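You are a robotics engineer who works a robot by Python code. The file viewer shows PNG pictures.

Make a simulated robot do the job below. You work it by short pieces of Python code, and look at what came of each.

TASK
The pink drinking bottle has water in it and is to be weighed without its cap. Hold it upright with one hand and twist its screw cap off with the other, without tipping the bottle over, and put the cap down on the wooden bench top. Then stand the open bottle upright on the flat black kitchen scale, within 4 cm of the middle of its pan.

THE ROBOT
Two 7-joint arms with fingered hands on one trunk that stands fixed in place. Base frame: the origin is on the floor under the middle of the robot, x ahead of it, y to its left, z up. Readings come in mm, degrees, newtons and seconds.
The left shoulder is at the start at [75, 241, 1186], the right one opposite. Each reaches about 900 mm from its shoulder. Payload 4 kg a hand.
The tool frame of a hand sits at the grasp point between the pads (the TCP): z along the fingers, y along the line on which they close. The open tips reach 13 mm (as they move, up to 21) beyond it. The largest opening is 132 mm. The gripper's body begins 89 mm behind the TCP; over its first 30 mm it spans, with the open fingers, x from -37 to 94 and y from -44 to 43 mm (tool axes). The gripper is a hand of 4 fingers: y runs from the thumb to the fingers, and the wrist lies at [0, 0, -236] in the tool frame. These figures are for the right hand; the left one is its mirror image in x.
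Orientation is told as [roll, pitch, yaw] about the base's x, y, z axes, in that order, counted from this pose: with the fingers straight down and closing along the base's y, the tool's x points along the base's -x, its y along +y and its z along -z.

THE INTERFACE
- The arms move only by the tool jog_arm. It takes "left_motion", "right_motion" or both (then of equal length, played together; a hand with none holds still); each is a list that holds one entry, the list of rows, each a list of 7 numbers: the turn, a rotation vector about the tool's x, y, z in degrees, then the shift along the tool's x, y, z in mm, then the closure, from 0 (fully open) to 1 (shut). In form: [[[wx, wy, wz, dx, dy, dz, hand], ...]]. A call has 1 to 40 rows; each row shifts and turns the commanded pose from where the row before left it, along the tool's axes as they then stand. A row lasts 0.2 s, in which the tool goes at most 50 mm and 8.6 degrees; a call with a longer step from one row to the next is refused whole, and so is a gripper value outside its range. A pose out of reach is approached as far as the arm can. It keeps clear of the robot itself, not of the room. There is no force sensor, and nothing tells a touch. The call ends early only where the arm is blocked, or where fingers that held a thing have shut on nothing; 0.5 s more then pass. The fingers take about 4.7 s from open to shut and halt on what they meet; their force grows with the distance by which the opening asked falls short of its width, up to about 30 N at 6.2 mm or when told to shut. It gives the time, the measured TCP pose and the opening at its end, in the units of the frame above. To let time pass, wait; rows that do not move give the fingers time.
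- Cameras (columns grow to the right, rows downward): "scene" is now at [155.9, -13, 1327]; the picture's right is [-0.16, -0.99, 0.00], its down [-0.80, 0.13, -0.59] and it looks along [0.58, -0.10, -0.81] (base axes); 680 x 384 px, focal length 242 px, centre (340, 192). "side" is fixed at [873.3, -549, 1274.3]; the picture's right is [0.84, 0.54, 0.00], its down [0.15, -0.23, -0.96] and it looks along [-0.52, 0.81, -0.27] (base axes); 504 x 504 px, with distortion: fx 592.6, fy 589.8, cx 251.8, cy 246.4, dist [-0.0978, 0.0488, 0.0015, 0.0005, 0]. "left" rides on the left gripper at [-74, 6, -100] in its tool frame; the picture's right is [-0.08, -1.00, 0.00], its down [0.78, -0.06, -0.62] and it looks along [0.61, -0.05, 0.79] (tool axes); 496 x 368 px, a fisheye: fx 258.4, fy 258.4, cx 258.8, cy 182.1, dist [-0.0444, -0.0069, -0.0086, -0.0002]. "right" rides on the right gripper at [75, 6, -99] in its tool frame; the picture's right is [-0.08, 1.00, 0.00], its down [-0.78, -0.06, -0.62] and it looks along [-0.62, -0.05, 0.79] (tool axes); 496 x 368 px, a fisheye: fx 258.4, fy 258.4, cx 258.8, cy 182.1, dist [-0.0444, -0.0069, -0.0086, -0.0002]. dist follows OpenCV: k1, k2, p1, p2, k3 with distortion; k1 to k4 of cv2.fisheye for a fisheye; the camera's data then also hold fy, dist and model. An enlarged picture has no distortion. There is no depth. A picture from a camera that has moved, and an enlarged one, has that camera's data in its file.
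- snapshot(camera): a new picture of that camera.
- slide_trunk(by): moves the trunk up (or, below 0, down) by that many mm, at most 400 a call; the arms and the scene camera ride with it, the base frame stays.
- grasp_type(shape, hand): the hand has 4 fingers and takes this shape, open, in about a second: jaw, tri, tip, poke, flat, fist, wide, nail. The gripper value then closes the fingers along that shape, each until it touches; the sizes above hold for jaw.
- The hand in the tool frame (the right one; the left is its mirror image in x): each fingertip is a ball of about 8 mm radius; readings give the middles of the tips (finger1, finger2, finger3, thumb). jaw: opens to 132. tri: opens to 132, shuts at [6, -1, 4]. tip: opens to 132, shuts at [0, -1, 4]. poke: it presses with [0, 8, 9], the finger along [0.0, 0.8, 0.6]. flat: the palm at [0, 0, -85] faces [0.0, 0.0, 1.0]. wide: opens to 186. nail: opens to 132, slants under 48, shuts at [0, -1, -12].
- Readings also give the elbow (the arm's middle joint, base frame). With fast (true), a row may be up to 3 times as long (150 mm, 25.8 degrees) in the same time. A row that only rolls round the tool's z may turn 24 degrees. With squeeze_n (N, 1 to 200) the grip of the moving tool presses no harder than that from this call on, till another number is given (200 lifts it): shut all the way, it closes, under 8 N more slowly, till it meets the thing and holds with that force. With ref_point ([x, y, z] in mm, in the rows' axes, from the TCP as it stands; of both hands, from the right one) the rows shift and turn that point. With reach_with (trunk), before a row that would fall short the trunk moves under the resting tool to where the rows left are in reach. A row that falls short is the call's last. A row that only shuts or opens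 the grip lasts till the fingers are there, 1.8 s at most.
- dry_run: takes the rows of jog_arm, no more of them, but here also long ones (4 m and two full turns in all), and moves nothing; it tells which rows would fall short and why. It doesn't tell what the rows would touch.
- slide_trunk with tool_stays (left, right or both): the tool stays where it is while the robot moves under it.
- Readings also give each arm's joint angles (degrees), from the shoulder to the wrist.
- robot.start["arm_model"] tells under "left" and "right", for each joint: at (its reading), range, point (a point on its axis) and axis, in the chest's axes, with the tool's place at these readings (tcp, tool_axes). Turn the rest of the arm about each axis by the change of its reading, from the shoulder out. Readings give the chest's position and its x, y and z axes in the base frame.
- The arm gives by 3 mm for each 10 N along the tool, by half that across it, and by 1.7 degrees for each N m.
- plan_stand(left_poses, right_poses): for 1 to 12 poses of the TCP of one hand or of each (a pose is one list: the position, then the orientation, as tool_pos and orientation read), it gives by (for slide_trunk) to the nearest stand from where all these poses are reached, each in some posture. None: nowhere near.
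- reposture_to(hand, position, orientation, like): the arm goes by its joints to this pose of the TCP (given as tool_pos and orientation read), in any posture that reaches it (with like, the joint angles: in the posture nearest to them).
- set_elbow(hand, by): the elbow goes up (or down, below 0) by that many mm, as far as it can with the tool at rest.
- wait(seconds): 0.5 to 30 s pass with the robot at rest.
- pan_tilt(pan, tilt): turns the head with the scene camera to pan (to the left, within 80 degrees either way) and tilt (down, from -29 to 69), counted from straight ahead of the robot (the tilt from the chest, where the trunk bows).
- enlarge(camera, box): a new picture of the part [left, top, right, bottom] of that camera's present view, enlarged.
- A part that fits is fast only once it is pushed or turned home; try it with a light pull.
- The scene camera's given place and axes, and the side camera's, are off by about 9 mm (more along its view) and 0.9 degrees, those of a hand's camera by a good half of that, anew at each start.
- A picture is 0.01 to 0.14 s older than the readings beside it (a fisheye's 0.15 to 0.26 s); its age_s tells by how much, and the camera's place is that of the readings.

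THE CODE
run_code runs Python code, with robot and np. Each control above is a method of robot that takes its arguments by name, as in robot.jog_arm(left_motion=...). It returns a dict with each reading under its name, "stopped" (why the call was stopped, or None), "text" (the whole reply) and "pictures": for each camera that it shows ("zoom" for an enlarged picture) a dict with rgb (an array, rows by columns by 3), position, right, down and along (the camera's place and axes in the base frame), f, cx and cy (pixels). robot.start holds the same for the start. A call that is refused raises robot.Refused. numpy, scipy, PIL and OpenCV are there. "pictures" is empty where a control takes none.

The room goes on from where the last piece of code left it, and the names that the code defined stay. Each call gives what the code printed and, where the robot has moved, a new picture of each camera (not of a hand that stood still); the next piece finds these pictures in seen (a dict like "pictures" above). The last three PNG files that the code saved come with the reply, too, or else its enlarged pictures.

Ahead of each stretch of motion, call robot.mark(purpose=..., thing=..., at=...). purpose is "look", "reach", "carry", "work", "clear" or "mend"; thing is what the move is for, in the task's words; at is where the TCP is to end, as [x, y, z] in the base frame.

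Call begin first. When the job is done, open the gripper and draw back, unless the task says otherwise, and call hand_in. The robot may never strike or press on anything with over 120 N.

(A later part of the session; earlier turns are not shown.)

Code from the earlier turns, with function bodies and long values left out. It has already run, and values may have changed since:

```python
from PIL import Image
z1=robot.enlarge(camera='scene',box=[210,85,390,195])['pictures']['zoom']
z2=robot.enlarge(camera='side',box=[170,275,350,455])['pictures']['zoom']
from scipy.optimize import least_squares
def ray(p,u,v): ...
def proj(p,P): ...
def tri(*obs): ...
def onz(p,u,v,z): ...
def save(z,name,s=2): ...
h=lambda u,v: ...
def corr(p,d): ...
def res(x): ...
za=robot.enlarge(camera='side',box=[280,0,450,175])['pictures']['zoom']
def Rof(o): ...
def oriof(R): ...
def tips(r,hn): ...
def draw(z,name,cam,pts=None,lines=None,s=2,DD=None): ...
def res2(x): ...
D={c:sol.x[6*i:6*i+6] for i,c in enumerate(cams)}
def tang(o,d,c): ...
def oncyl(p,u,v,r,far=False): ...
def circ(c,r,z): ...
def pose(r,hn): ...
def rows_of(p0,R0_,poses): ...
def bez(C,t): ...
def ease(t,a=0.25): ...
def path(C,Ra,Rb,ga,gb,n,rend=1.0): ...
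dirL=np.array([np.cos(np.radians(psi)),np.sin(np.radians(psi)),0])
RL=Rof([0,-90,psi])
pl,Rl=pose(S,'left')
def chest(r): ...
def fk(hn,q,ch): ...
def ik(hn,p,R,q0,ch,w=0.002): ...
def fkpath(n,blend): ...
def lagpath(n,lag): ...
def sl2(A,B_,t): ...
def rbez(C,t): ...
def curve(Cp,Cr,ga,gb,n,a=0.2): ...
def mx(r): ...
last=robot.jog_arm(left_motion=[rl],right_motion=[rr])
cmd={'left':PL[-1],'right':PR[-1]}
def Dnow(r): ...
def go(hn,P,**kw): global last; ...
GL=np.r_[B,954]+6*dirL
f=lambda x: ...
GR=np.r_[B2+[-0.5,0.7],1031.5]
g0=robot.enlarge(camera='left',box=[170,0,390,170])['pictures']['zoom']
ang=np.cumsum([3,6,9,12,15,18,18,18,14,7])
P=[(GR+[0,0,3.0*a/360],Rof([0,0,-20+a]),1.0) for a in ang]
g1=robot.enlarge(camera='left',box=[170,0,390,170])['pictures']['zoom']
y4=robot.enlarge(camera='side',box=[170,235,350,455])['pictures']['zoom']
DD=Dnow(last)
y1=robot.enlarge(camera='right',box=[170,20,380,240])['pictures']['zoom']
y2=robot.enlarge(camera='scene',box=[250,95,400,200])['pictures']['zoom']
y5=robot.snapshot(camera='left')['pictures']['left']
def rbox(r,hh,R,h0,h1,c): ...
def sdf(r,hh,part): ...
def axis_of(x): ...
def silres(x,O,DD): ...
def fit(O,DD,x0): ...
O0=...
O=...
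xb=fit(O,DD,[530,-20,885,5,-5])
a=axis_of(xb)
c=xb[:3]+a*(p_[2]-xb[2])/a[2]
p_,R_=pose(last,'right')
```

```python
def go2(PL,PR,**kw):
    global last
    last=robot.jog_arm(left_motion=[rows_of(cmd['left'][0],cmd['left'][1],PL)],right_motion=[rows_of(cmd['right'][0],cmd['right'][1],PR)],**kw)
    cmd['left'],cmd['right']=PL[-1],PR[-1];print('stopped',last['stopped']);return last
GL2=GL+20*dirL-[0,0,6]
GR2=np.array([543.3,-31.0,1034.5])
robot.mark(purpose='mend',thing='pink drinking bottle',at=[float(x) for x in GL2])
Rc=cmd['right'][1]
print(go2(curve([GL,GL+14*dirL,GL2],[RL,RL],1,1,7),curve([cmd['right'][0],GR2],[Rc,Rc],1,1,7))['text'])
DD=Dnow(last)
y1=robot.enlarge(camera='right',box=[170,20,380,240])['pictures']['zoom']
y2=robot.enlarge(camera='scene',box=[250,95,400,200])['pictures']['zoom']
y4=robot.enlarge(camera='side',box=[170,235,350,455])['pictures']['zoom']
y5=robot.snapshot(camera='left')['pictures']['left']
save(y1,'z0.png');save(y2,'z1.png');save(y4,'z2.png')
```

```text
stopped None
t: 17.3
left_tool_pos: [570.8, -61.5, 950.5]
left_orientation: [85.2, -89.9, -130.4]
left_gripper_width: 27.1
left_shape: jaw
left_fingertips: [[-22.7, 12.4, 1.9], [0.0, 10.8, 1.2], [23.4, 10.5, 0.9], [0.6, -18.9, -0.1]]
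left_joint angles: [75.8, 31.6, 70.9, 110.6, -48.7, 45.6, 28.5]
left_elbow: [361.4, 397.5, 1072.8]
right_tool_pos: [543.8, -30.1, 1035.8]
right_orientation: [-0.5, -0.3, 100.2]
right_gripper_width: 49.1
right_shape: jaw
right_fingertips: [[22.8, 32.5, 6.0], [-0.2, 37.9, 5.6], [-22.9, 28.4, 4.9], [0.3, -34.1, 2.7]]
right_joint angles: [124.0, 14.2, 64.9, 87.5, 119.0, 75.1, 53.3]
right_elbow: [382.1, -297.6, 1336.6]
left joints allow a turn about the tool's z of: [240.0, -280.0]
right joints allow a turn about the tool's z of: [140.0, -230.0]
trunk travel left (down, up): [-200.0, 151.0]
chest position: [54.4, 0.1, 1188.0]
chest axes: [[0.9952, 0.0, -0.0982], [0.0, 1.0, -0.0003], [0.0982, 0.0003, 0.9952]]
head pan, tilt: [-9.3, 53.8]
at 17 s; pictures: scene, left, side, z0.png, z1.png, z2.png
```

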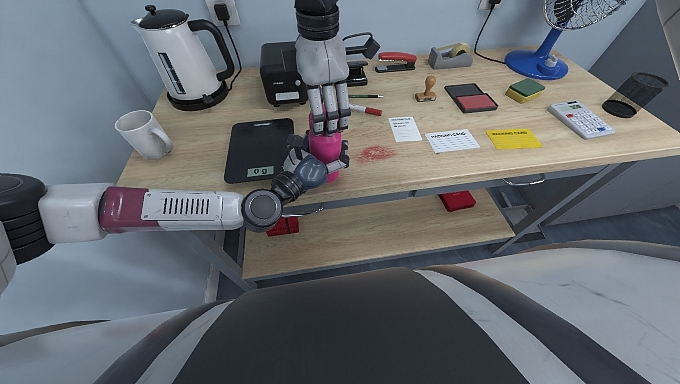

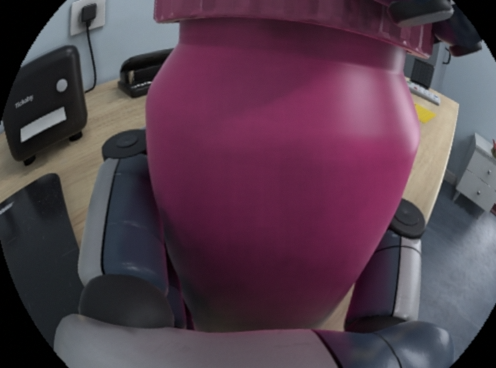

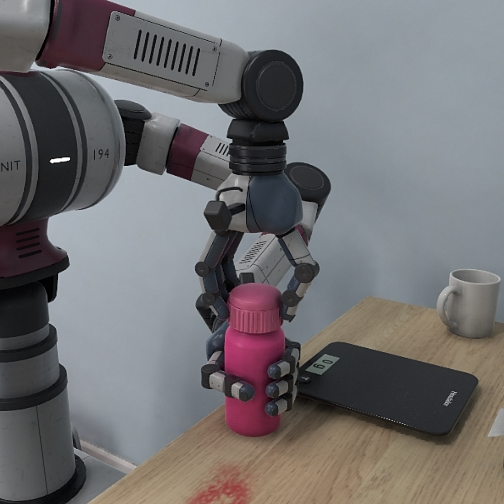

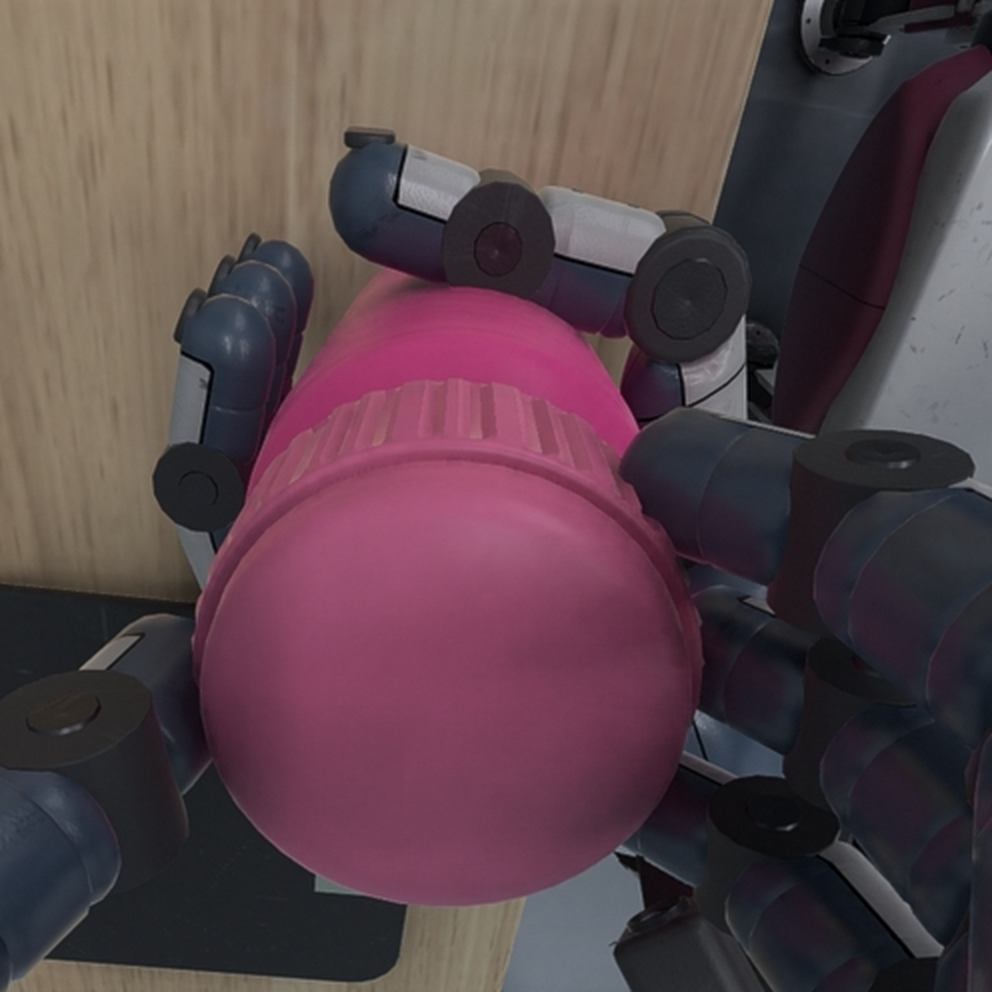

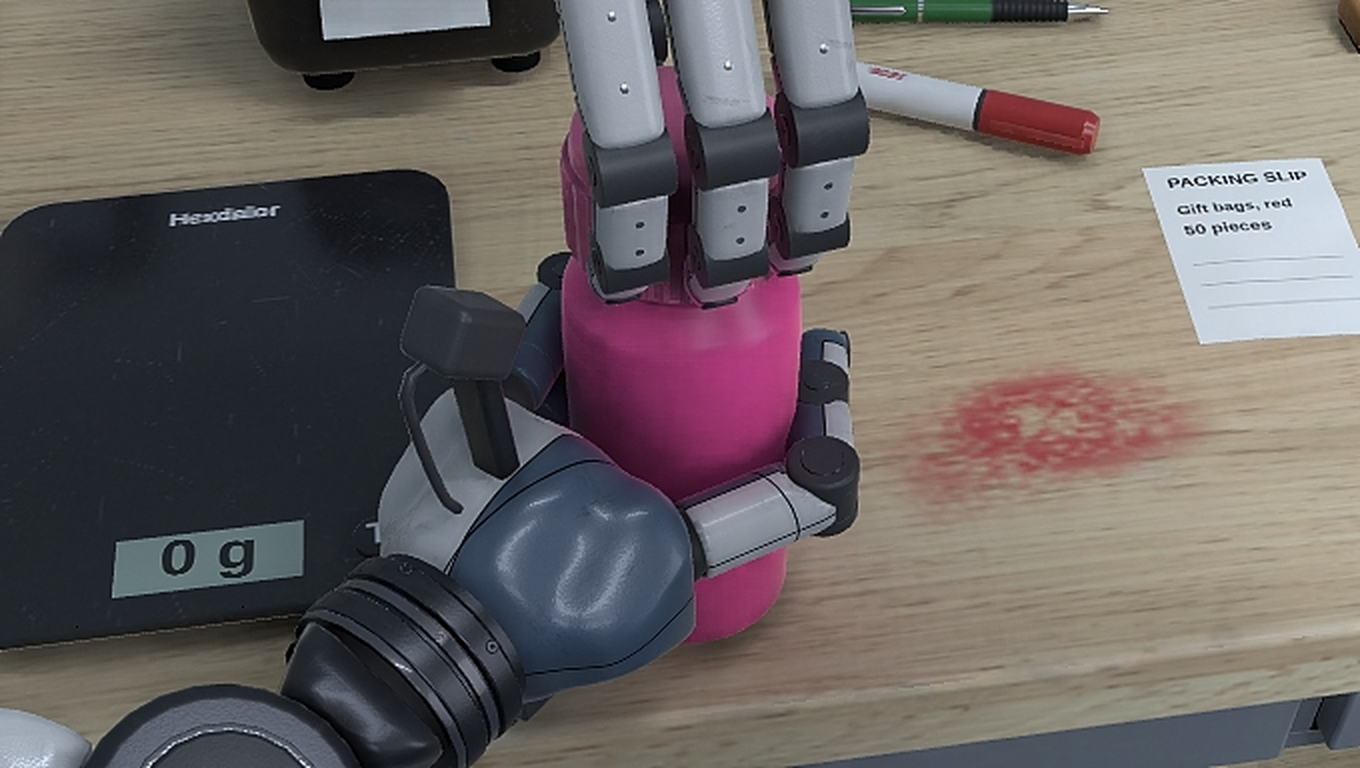

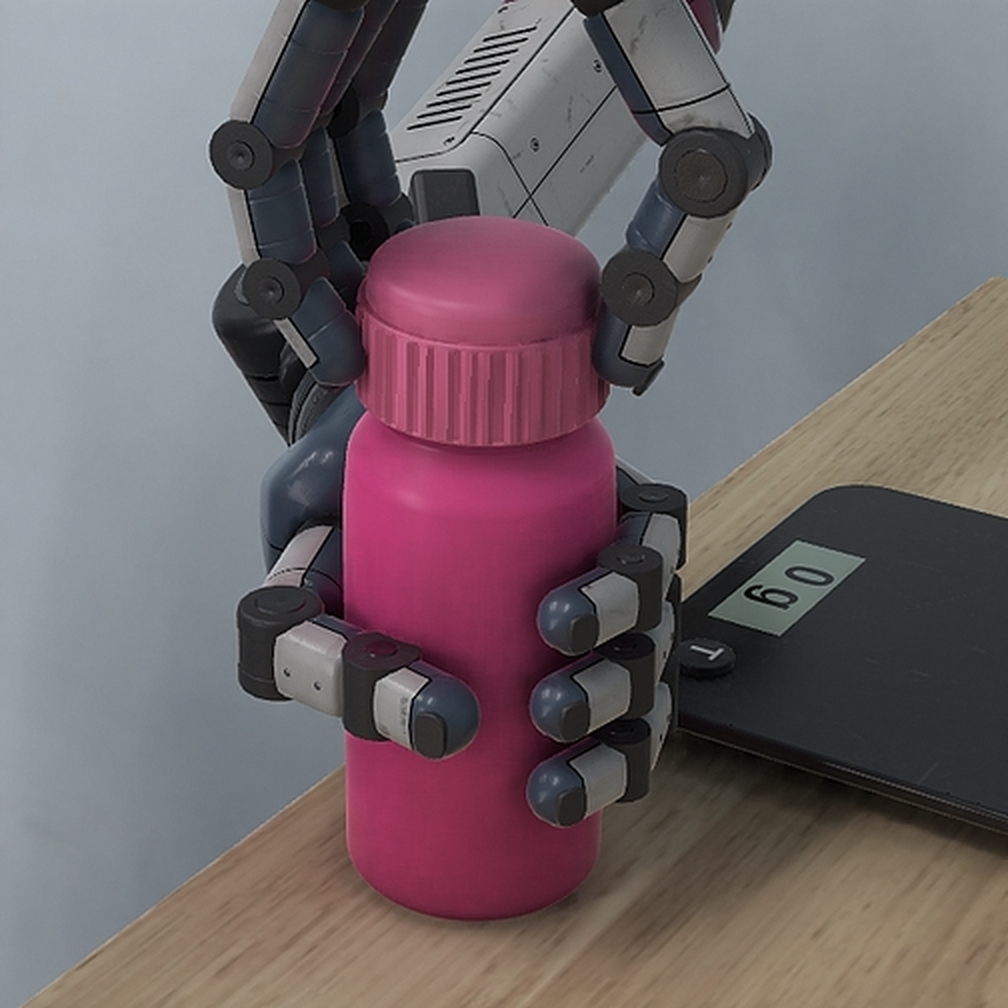

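```python
O=[('side',y4,'b',u,v) for u,v in[(344,480),(347,840),(617,480),(602,840),(475,919)]]+[('side',y4,'c',u,v) for u,v in[(483,216),(357,300),(609,390)]]
O+=[('scene',y2,'b',u,v) for u,v in[(562,320),(568,410),(802,320),(786,570),(712,640)]]+[('scene',y2,'c',560,170)]
O+=[('left',y5,'b',2*u,2*v) for u,v in[(148,150),(160,225),(185,305),(408,190),(360,275)]]
O+=[('right',y1,'c',u,v) for u,v in[(193,650),(703,660),(450,905),(290,850),(625,832),(450,379)]]+[('right',y1,'b',u,v) for u,v in[(300,375),(605,365)]]
xb=fit(O,DD,[540,-30,885,0,0])
p_,R_=pose(last,'left');a=axis_of(xb)
c=xb[:3]+a*(p_[2]-xb[2])/a[2];print('in left tool',R_.T@(c-p_),R_.T@a)
p2,R2=pose(last,'right');print('in right tool',R2.T@(xb[:3]+146*a-p2),R2.T@a)
q=corr(za,D['side'])
for u,v in[(640,440),(705,368),(745,410),(680,486),(652,465),(695,332)]:
    o,d=ray(q,*h(u,v));t=(pl[1]-3-o[1])/d[1];T=Rl.T@(o+t*d-pl);W=p_+R_@T
    hh=(W-xb[:3])@a;print(T,W,'radius',np.linalg.norm(W-xb[:3]-hh*a).round(1))
g2=robot.enlarge(camera='left',box=[120,0,440,170])['pictures']['zoom'];save(g2,'z0.png')
```

```text
base [534.63 -24.46 881.91] axis [ 0.05 -0.06  1.  ] tilt 4.4 cap grip [ 542.46  -32.99 1031.46] extra [] 
res [ 0.68 -0.03 -0.05 -0.22 -0.73  1.56  0.22 -0.39  0.57  0.55  0.67  0.63  0.37  1.01  0.46  0.95  0.27 -0.04 -1.23 -0.26 -0.01 -0.59 -1.19 -1.17
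 -0.13  1.15  0.76]
in left tool [  0.01   0.22 -46.46] [-1.   -0.    0.08]
in right tool [2.39 2.07 8.3 ] [ 0.06 -0.05 -1.  ]
[ -69.66   -2.88 -115.77] [ 487.11   18.52 1020.18] radius 74.5
[ -85.28   -2.85 -132.84] [ 475.08   30.64 1035.79] radius 92.7
[ -96.2    -2.83 -122.72] [ 482.21   23.45 1046.71] radius 83.5
[ -80.89   -2.86 -104.58] [ 494.99   10.58 1031.4 ] radius 64.2
[ -73.23   -2.87 -109.68] [ 491.39   14.21 1023.74] radius 68.7
[ -82.09   -2.86 -141.44] [ 469.02   36.74 1032.61] radius 101.1
at 17 s; pictures: z0.png
```

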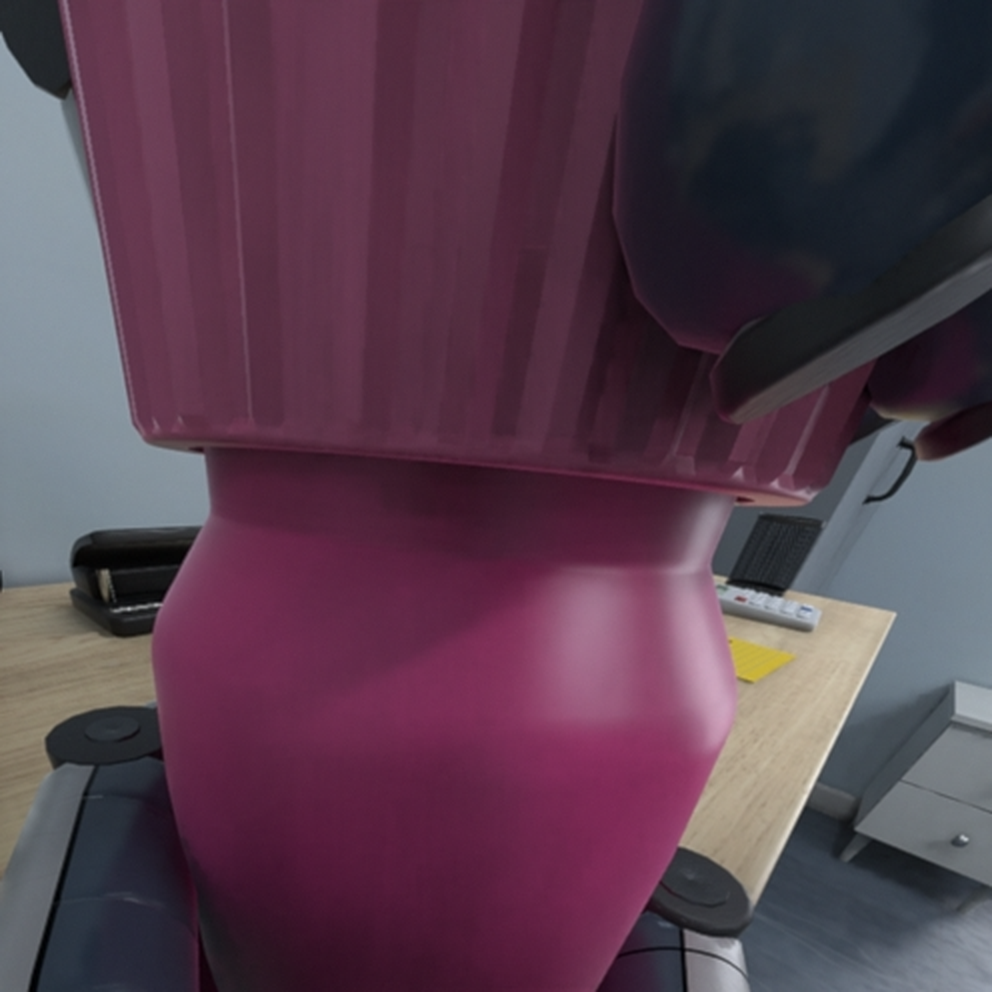

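```python
def hgt(p,cam,DD,x,u,v):
    o,d=ray(corr(p,DD[cam]),*h(u,v));a=axis_of(x)
    A=np.array([d,-a]).T;t,s_=np.linalg.lstsq(A,x[:3]-o,rcond=None)[0]
    return round(s_,2),round(np.linalg.norm(o+t*d-x[:3]-s_*a),1)
x0_=np.array([550.5,-40.7,881,0,0])
print([hgt(g0,'left',DD,x0_,u,v) for u,v in[(184,465),(731,528),(122,400),(815,470)]])
print([hgt(g2,'left',DD,xb,u,v) for u,v in[(211,515),(712,570),(140,438),(815,500)]])
im=Image.fromarray(g0['rgb']);im2=Image.fromarray(g2['rgb'])
W=Image.new('RGB',(1000,1000))
W.paste(im.crop((40,170,140,270)).resize((500,500),Image.BICUBIC),(0,0));W.paste(im.crop((330,200,430,300)).resize((500,500),Image.BICUBIC),(500,0))
W.paste(im2.crop((50,190,150,290)).resize((500,500),Image.BICUBIC),(0,500));W.paste(im2.crop((330,220,430,320)).resize((500,500),Image.BICUBIC),(500,500));W.save('z0.png')
```

```text
[(np.float64(125.27), np.float64(27.2)), (np.float64(124.56), np.float64(25.7)), (np.float64(130.19), np.float64(32.2)), (np.float64(130.02), np.float64(30.9))]
[(np.float64(126.13), np.float64(26.3)), (np.float64(125.5), np.float64(25.6)), (np.float64(131.33), np.float64(31.4)), (np.float64(131.01), np.float64(30.4))]
at 17 s; pictures: z0.png
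```

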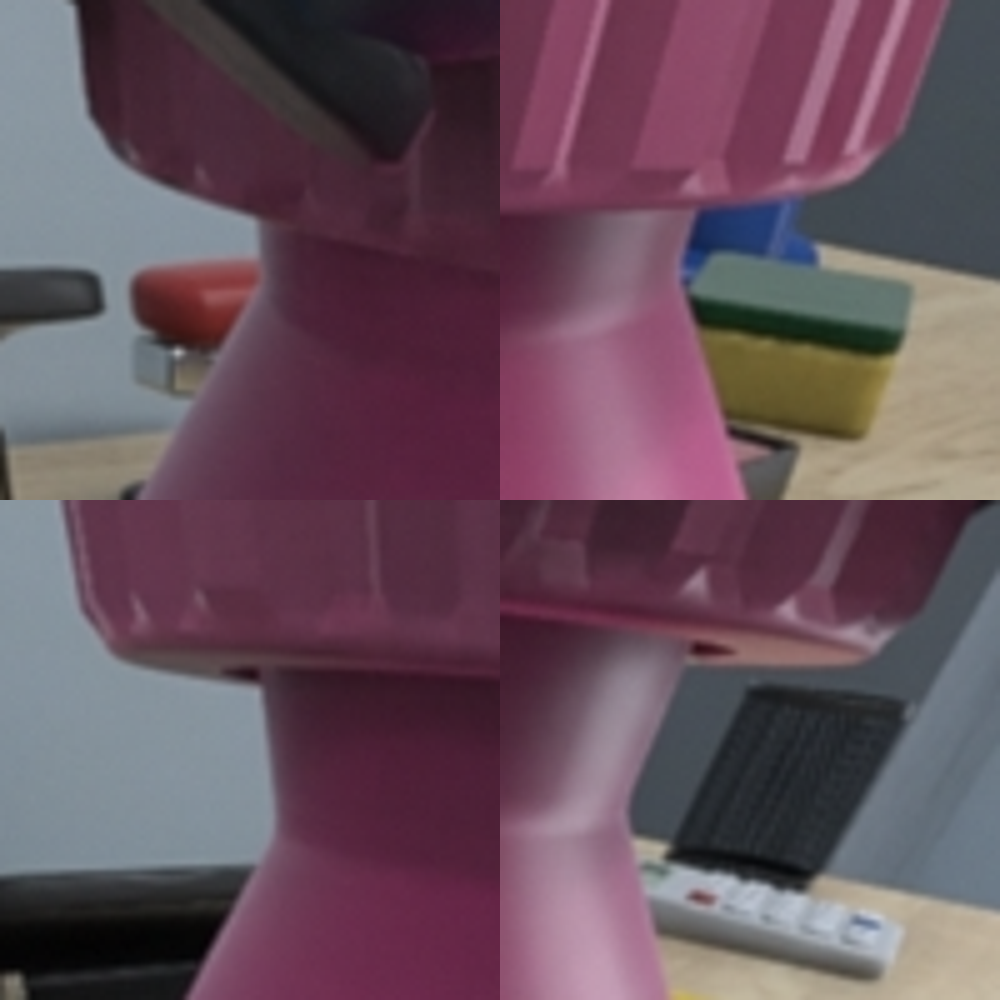

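```python
print([hgt(g0,'left',DD,x0_,u,v)[0] for u,v in[(186,452),(116,386),(732,512),(821,453)]])
print([hgt(g2,'left',DD,xb,u,v)[0] for u,v in[(211,512),(133,425),(711,565),(829,484)]])
off=np.array([2.2,2.2,0]);C0=cmd['right'][0]+cmd['right'][1]@off
ang=np.cumsum([4,8,12,16,18,18,18,18,18,18,18,18,14,8,4])
P=[]
for a_ in ang:
    R=Rof([0,0,100+a_]);P.append((C0-5*dirL*min(1,a_/60)+[0,0,3.0*a_/360]-R@off,R,1.0))
txt=robot.dry_run(right_motion=[rows_of(*cmd['right'][:2],P)])['text'];print(txt)
assert txt.startswith('every')
robot.mark(purpose='work',thing='screw cap',at=[float(x) for x in P[-1][0]])
try:
    print(go('right',P)['text'])
    DD=Dnow(last)
    g3=robot.enlarge(camera='left',box=[120,0,440,170])['pictures']['zoom'];save(g3,'z0.png')
    y4=robot.enlarge(camera='side',box=[170,235,350,455])['pictures']['zoom'];save(y4,'z1.png')
except robot.Refused as e: print('refused',e)
```

```text
[np.float64(126.31), np.float64(131.18), np.float64(125.82), np.float64(131.27)]
[np.float64(126.38), np.float64(132.11), np.float64(125.88), np.float64(132.02)]
every row is in reach
right fingertips at the last pose, as now bent (base frame): [[548.0, 5.0, 1031.0], [567.0, -9.0, 1032.0], [574.0, -33.0, 1032.0], [512.0, -55.0, 1034.0]]
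refused row 4 steps farther than a row can; nothing moved
at 17 s; pictures: scene, side
```

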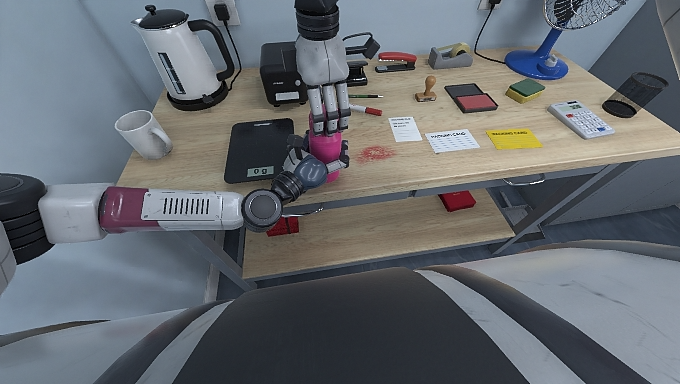

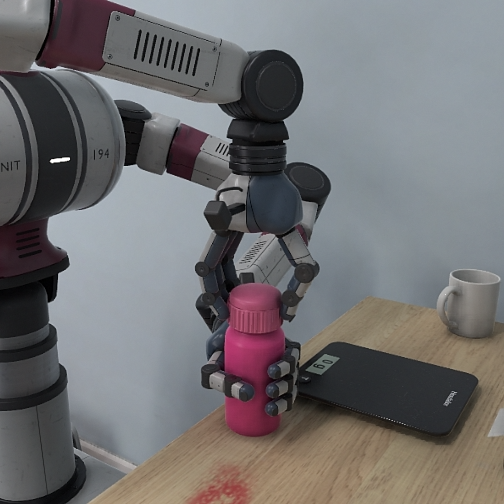

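```python
ang=np.cumsum([3,6]+[8.4]*23+[6,3])
P=[]
for a_ in ang:
    R=Rof([0,0,100+a_]);P.append((C0-5*dirL*min(1,a_/60)+[0,0,3.5*a_/360]-R@off,R,1.0))
robot.mark(purpose='work',thing='screw cap',at=[float(x) for x in P[-1][0]])
print(go('right',P)['text'])
DD=Dnow(last)
g3=robot.enlarge(camera='left',box=[120,0,440,170])['pictures']['zoom'];save(g3,'z0.png')
y4=robot.enlarge(camera='side',box=[170,235,350,455])['pictures']['zoom'];save(y4,'z1.png')
```

```text
stopped None
t: 23.1
left_tool_pos: [571.8, -63.0, 950.9]
left_orientation: [120.4, -89.6, -165.3]
left_gripper_width: 25.9
left_shape: jaw
left_fingertips: [[-22.7, 11.5, 2.0], [0.4, 10.6, 1.3], [23.4, 10.5, 0.9], [0.3, -17.7, 0.1]]
left_joint angles: [75.6, 31.3, 71.0, 110.3, -48.9, 46.0, 28.4]
left_elbow: [360.6, 394.8, 1068.3]
right_tool_pos: [537.4, -33.6, 1037.1]
right_orientation: [-0.6, 0.0, -48.9]
right_gripper_width: 49.3
right_shape: jaw
right_fingertips: [[22.8, 32.5, 6.0], [-0.2, 37.9, 5.6], [-22.9, 28.4, 4.9], [0.3, -34.1, 2.7]]
right_joint angles: [110.2, 18.1, 84.7, 88.4, 104.2, 90.2, -151.4]
right_elbow: [400.9, -317.8, 1266.9]
right joints allow a turn about the tool's z of: [350.0, -20.0]
trunk travel left (down, up): [-200.0, 151.0]
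chest position: [54.7, -0.1, 1188.0]
chest axes: [[0.9951, 0.0, -0.0985], [0.0, 1.0, -0.0001], [0.0985, 0.0001, 0.9951]]
head pan, tilt: [-9.3, 53.8]
at 23 s; pictures: scene, right, left, side, z0.png, z1.png
```

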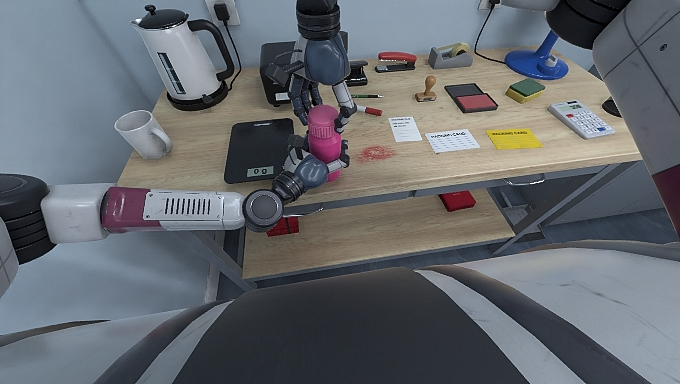

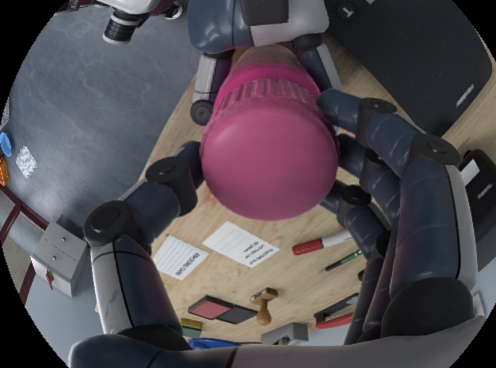

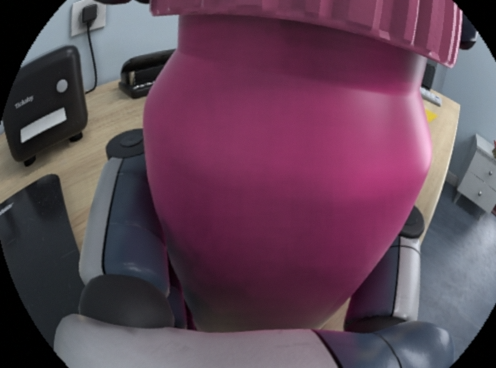

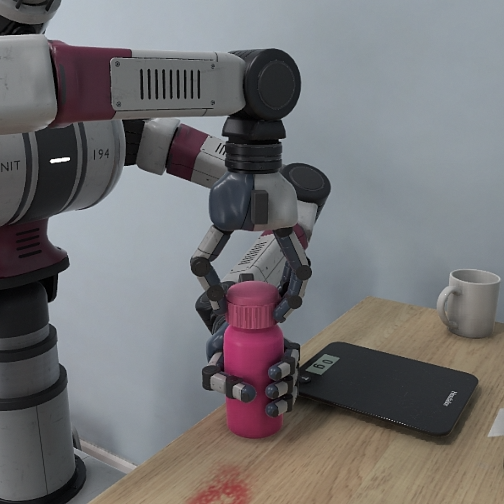

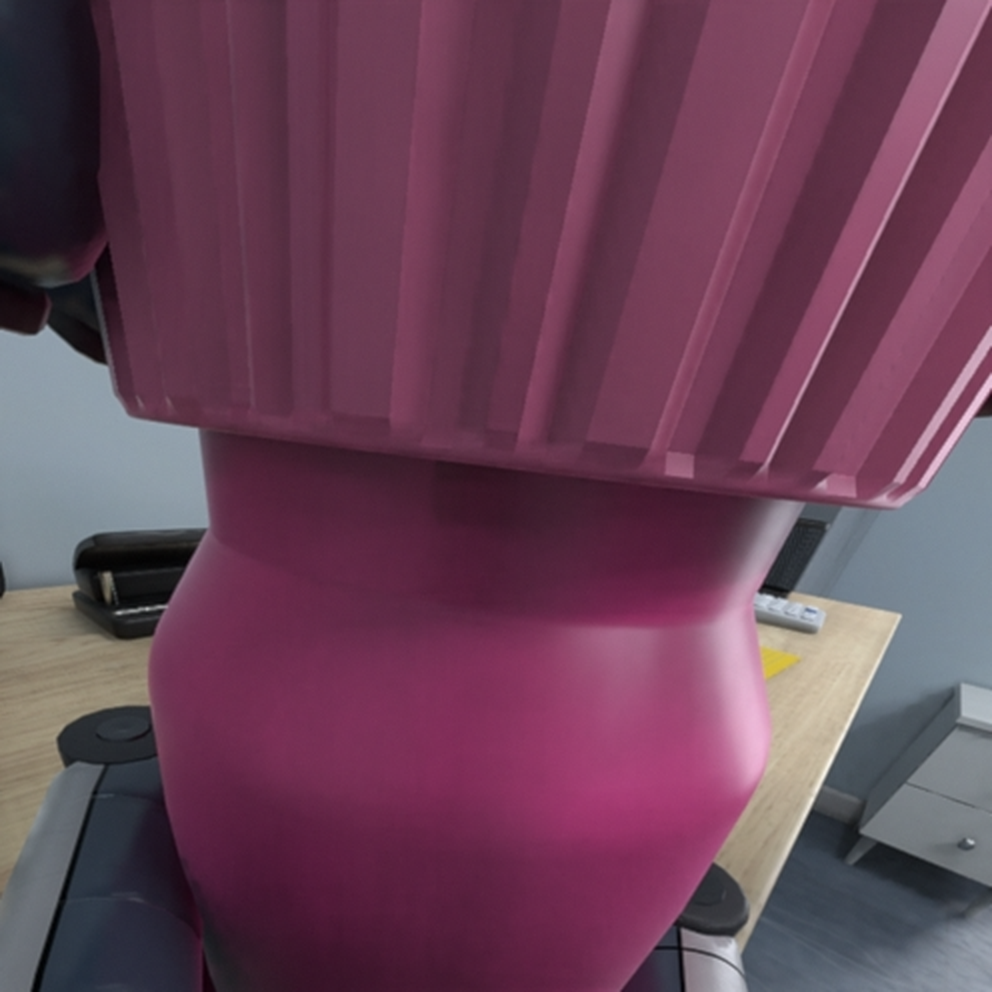

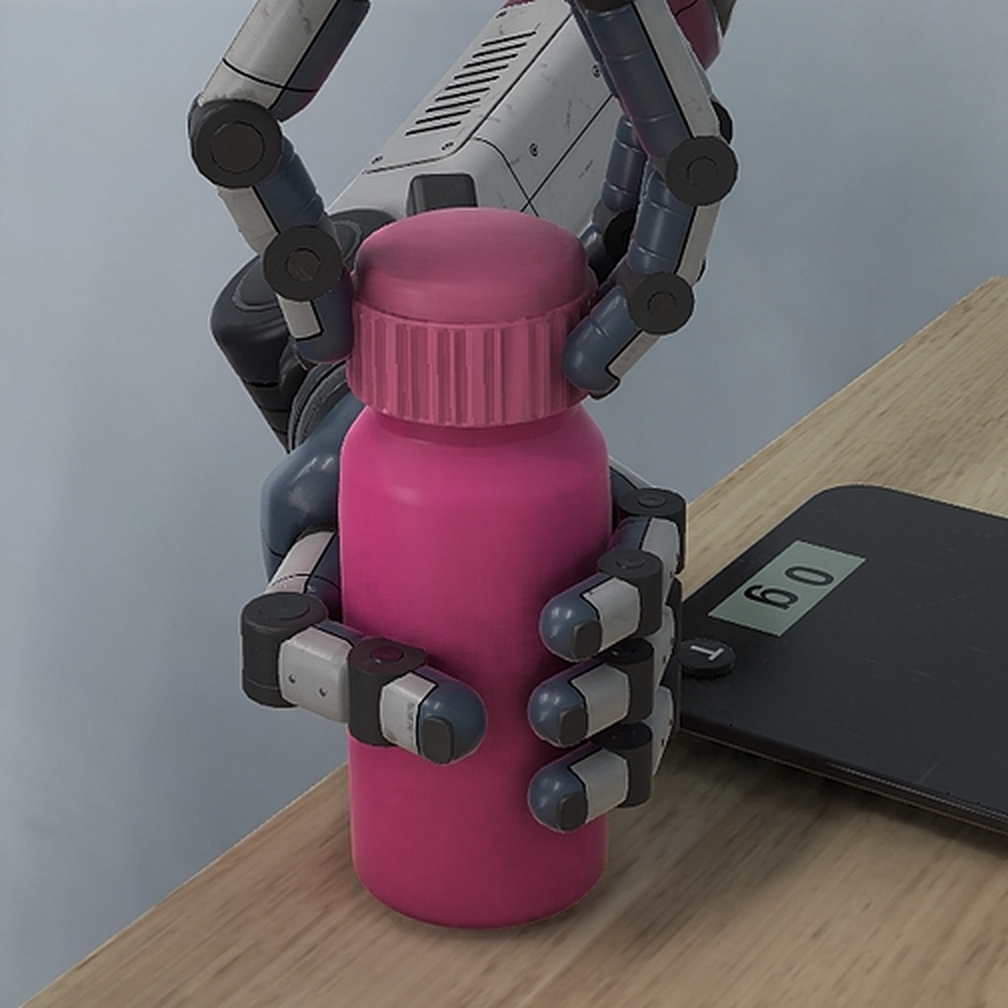

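```python
yaw=100+ang[-1];C1=cmd['right'][0]+cmd['right'][1]@off
P=[]
for a_,dz in[(5,0.1),(10,0.5),(13,2),(13,4),(13,6)]:
    R=Rof([0,0,yaw+a_]);P.append((C1+[0,0,dz]-R@off,R,1.0))
yaw+=13
robot.mark(purpose='work',thing='screw cap',at=[float(x) for x in P[-1][0]])
print(go('right',P)['text'])
DD=Dnow(last)
g4=robot.enlarge(camera='left',box=[120,0,440,170])['pictures']['zoom'];save(g4,'z0.png')
y4=robot.enlarge(camera='side',box=[170,235,350,455])['pictures']['zoom'];save(y4,'z1.png')
```

```text
stopped None
t: 24.6
left_tool_pos: [572.3, -62.9, 950.5]
left_orientation: [162.9, -89.9, 152.1]
left_gripper_width: 25.8
left_shape: jaw
left_fingertips: [[-22.7, 11.5, 2.0], [0.0, 8.7, 1.2], [23.4, 10.5, 0.9], [0.3, -17.7, 0.1]]
left_joint angles: [75.7, 31.4, 71.1, 110.2, -48.9, 45.6, 28.8]
left_elbow: [359.2, 396.3, 1070.5]
right_tool_pos: [538.0, -32.9, 1044.1]
right_orientation: [0.0, 0.1, -35.7]
right_gripper_width: 49.3
right_shape: jaw
right_fingertips: [[22.7, 30.8, 6.0], [-0.2, 37.9, 5.6], [-22.9, 26.7, 5.0], [0.3, -34.1, 2.7]]
right_joint angles: [110.1, 18.3, 85.9, 88.4, 103.8, 90.9, -164.6]
right_elbow: [399.5, -316.2, 1268.2]
right joints allow a turn about the tool's z of: [360.0, 0.0]
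trunk travel left (down, up): [-200.0, 151.0]
chest position: [54.8, -0.2, 1187.9]
chest axes: [[0.9951, 0.0, -0.0986], [0.0, 1.0, 0.0], [0.0986, 0.0, 0.9951]]
head pan, tilt: [-9.3, 53.8]
at 25 s; pictures: scene, right, left, side, z0.png, z1.png
```

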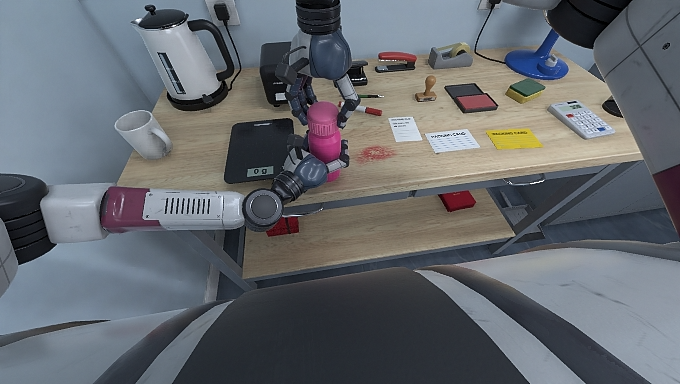

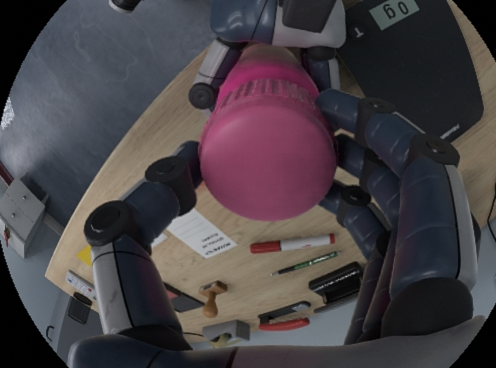

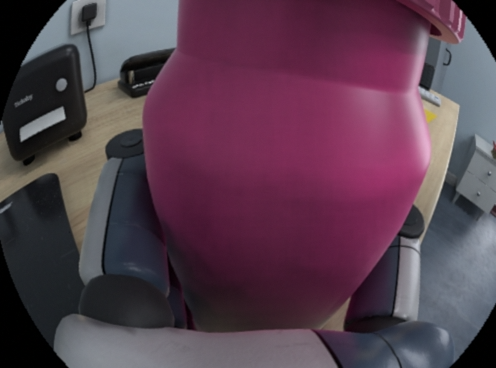

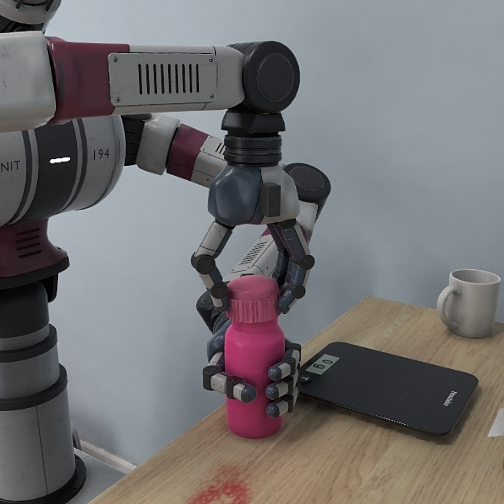

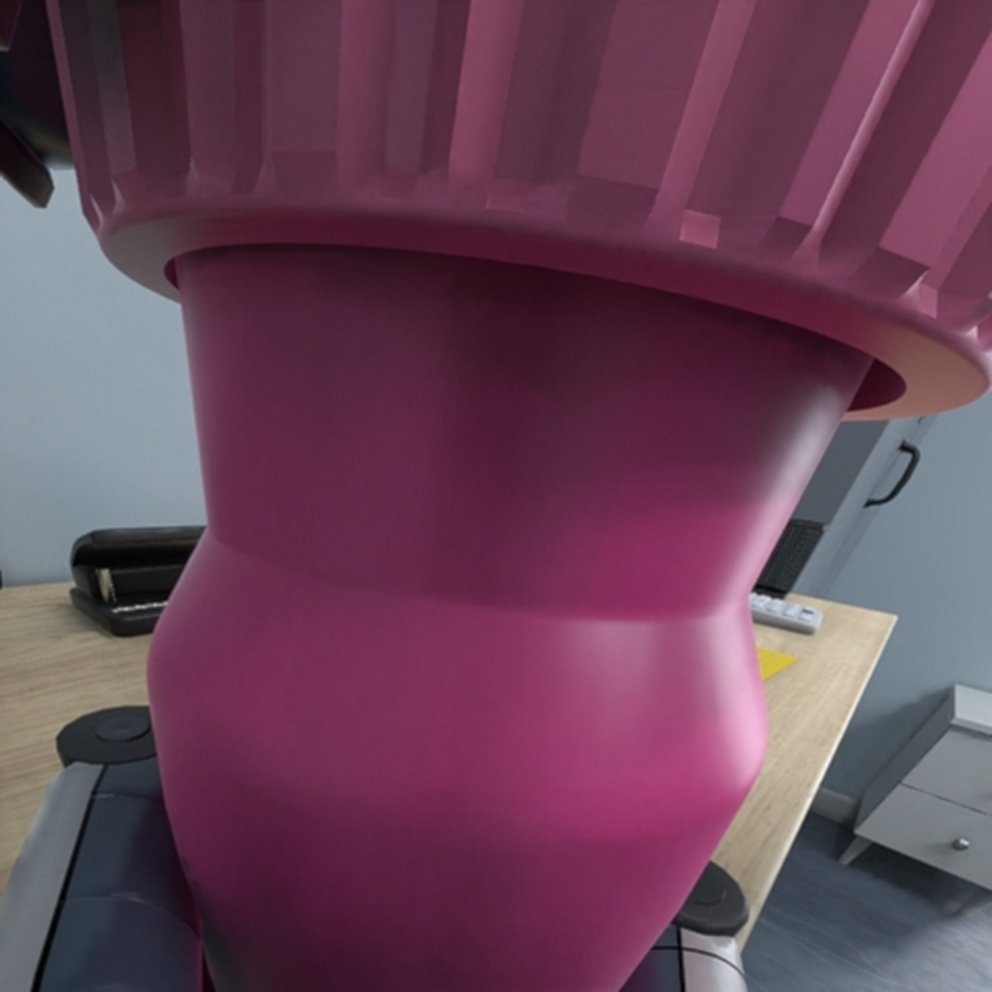

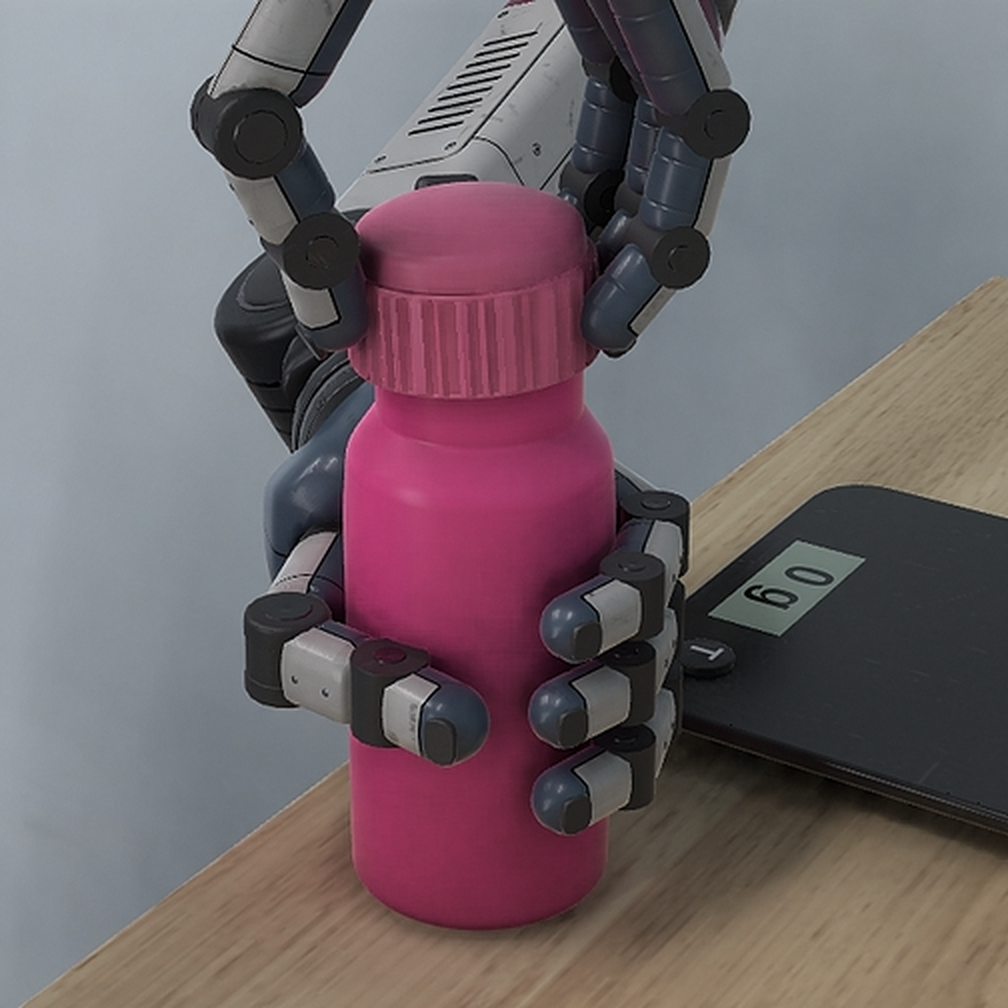

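```python
p0_,Rc=cmd['right'][:2]
def capcarry(xy,yw,zend=908):
    Re=Rof([0,0,yw])
    P=[(p0_+[0,0,dz],Rc,1.0) for dz in(4,11,20,30,40)]
    s0=p0_+[0,0,40];e=np.r_[xy,zend]
    Cp=[s0,s0+[0,0,35],np.r_[xy,1130],np.r_[xy,1060],e]
    ts=np.linspace(0,1,300);ps=np.array([bez(Cp,t) for t in ts]);s=np.r_[0,np.cumsum(np.linalg.norm(np.diff(ps,axis=0),axis=1))]
    st=np.array([11,13,16,20,24,27,28,28,28,28,27,24,20,15,10,6.]);cs=np.cumsum(st)/st.sum()
    for c in cs:
        t=np.interp(c*s[-1],s,ts);P.append((bez(Cp,t),sl2(Rc,Re,min(1,c/0.5)),1.0))
    return P
for xy,yw in(([662,-140],-55),([542,-255],-70)):
    P=capcarry(xy,yw,900);r=rows_of(p0_,Rc,P)
    print(xy,mx(r),robot.dry_run(right_motion=[r])['text'])
print(np.array([p for p,_,_ in capcarry([662,-140],-55)]).round())
sc=robot.enlarge(camera='scene',box=[290,80,480,210])['pictures']['zoom']
draw(sc,'z0.png','scene',lines=[circ([662,-140],32,881.5),circ([542,-255],32,881.5)])
```

```text
[662, -140] (np.float64(3.3), np.float64(28.5)) every row is in reach
right fingertips at the last pose, as now bent (base frame): [[674.0, -103.0, 894.0], [693.0, -118.0, 895.0], [697.0, -143.0, 895.0], [634.0, -159.0, 897.0]]
[542, -255] (np.float64(5.9), np.float64(32.7)) every row is in reach
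right fingertips at the last pose, as now bent (base frame): [[563.0, -222.0, 894.0], [577.0, -241.0, 895.0], [575.0, -267.0, 895.0], [510.0, -266.0, 897.0]]
[[ 538.  -33. 1047.]
 [ 538.  -33. 1054.]
 [ 538.  -33. 1063.]
 [ 538.  -33. 1073.]
 [ 538.  -33. 1083.]
 [ 542.  -36. 1092.]
 [ 550.  -43. 1099.]
 [ 562.  -53. 1104.]
 [ 577.  -66. 1106.]
 [ 595.  -82. 1105.]
 [ 615.  -99. 1098.]
 [ 633. -114. 1084.]
 [ 646. -126. 1062.]
 [ 654. -133. 1037.]
 [ 659. -137. 1010.]
 [ 661. -139.  983.]
 [ 662. -140.  959.]
 [ 662. -140.  939.]
 [ 662. -140.  924.]
 [ 662. -140.  914.]
 [ 662. -140.  908.]]
at 25 s; pictures: scene, side, z0.png
```

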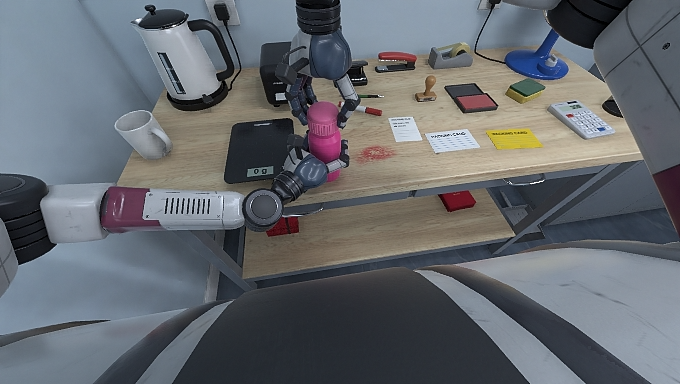

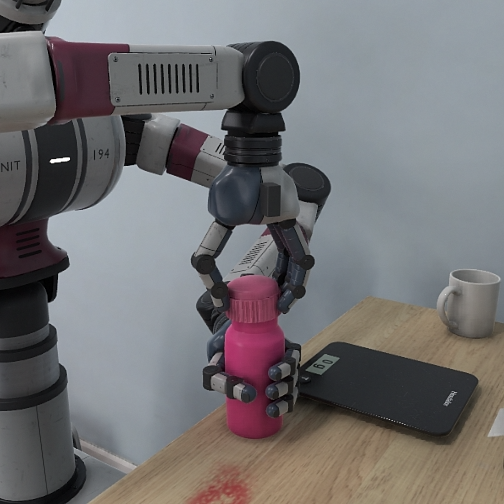

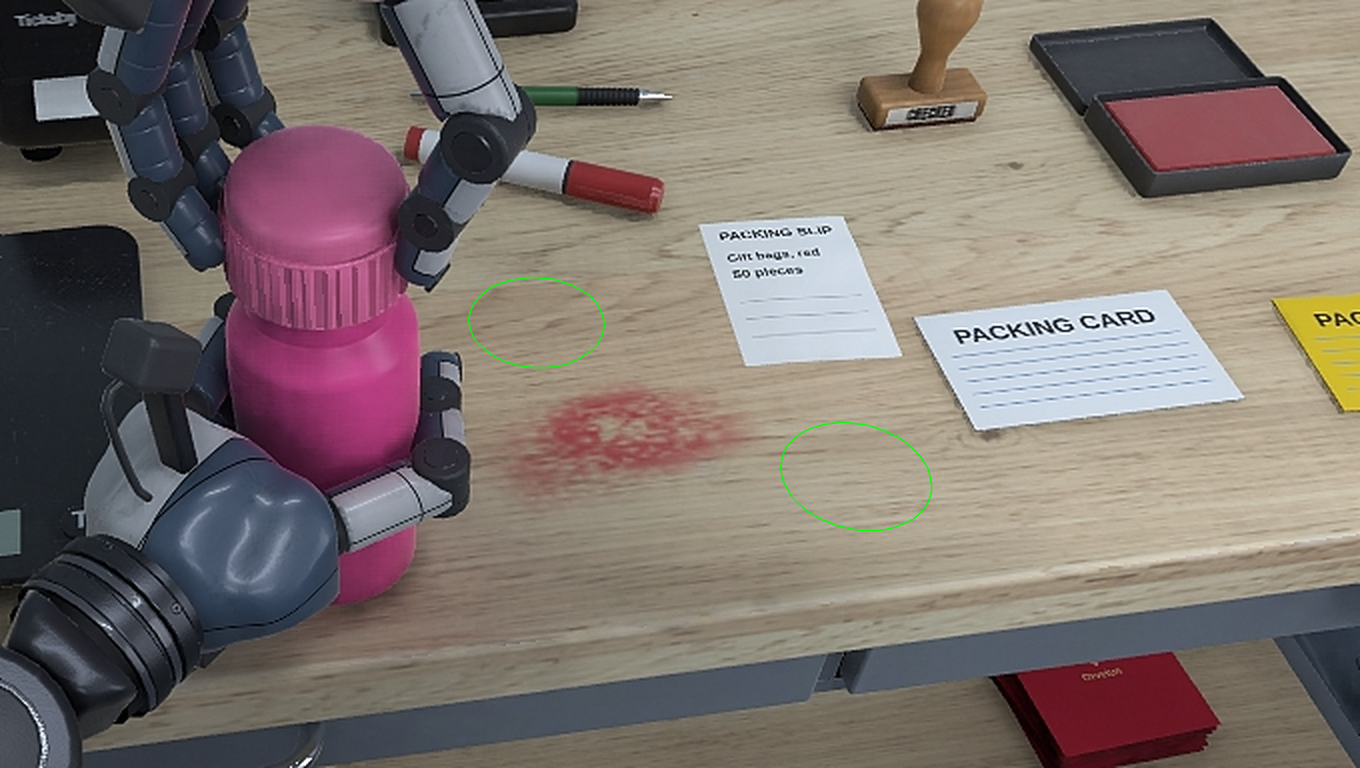

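```python
B=np.array([537.5,-30.0])
zb_=oncyl(corr(y4,D['side']),*h(475,399),31.3)[2];zb2=oncyl(corr(sc,D['scene']),*h(320,329),31.3)[2]
drop=p0_[2]-(zb_+zb2)/2;print(zb_,zb2,drop)
assert 16<drop<24
P=capcarry([662,-140],-55,881+drop+3);P+=[(P[-1][0]-[0,0,3],P[-1][1],1.0)]
robot.mark(purpose='carry',thing='screw cap',at=[float(x) for x in P[-1][0]])
print(go('right',P)['text'],cmd['right'][0])
DD=Dnow(last)
y2=robot.enlarge(camera='scene',box=[290,70,420,170])['pictures']['zoom'];save(y2,'z0.png')
y4=robot.enlarge(camera='side',box=[170,235,350,455])['pictures']['zoom'];save(y4,'z1.png')
y6=robot.enlarge(camera='side',box=[230,380,400,504])['pictures']['zoom'];save(y6,'z2.png')
```

```text
1025.723045279641 1024.198020213117 17.592800586954354
stopped None
t: 29.3
left_tool_pos: [572.3, -62.9, 950.4]
left_orientation: [174.9, -90.0, 140.1]
left_gripper_width: 25.8
left_shape: jaw
left_fingertips: [[-22.7, 11.5, 2.0], [0.0, 8.7, 1.2], [23.4, 10.5, 0.9], [0.3, -17.7, 0.1]]
left_joint angles: [74.8, 31.6, 72.0, 110.0, -49.1, 44.9, 28.3]
left_elbow: [358.4, 396.5, 1065.7]
right_tool_pos: [661.2, -142.6, 901.8]
right_orientation: [0.3, -0.2, -55.2]
right_gripper_width: 49.3
right_shape: jaw
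right_fingertips: [[22.7, 30.8, 6.0], [-0.1, 36.8, 5.3], [-23.5, 26.9, 3.9], [-0.4, -35.0, 2.9]]
right_joint angles: [93.9, 20.2, 83.9, 62.7, 91.4, 83.0, -172.2]
right_elbow: [407.8, -329.6, 1172.9]
right joints allow a turn about the tool's z of: [340.0, 0.0]
trunk travel left (down, up): [-200.0, 151.0]
chest position: [54.4, -0.2, 1188.5]
chest axes: [[0.9952, 0.0, -0.0974], [0.0, 1.0, 0.0], [0.0974, 0.0, 0.9952]]
head pan, tilt: [-9.3, 53.8] [ 662.   -140.    898.59]
at 29 s; pictures: scene, right, left, side, z0.png, z1.png, z2.png
```

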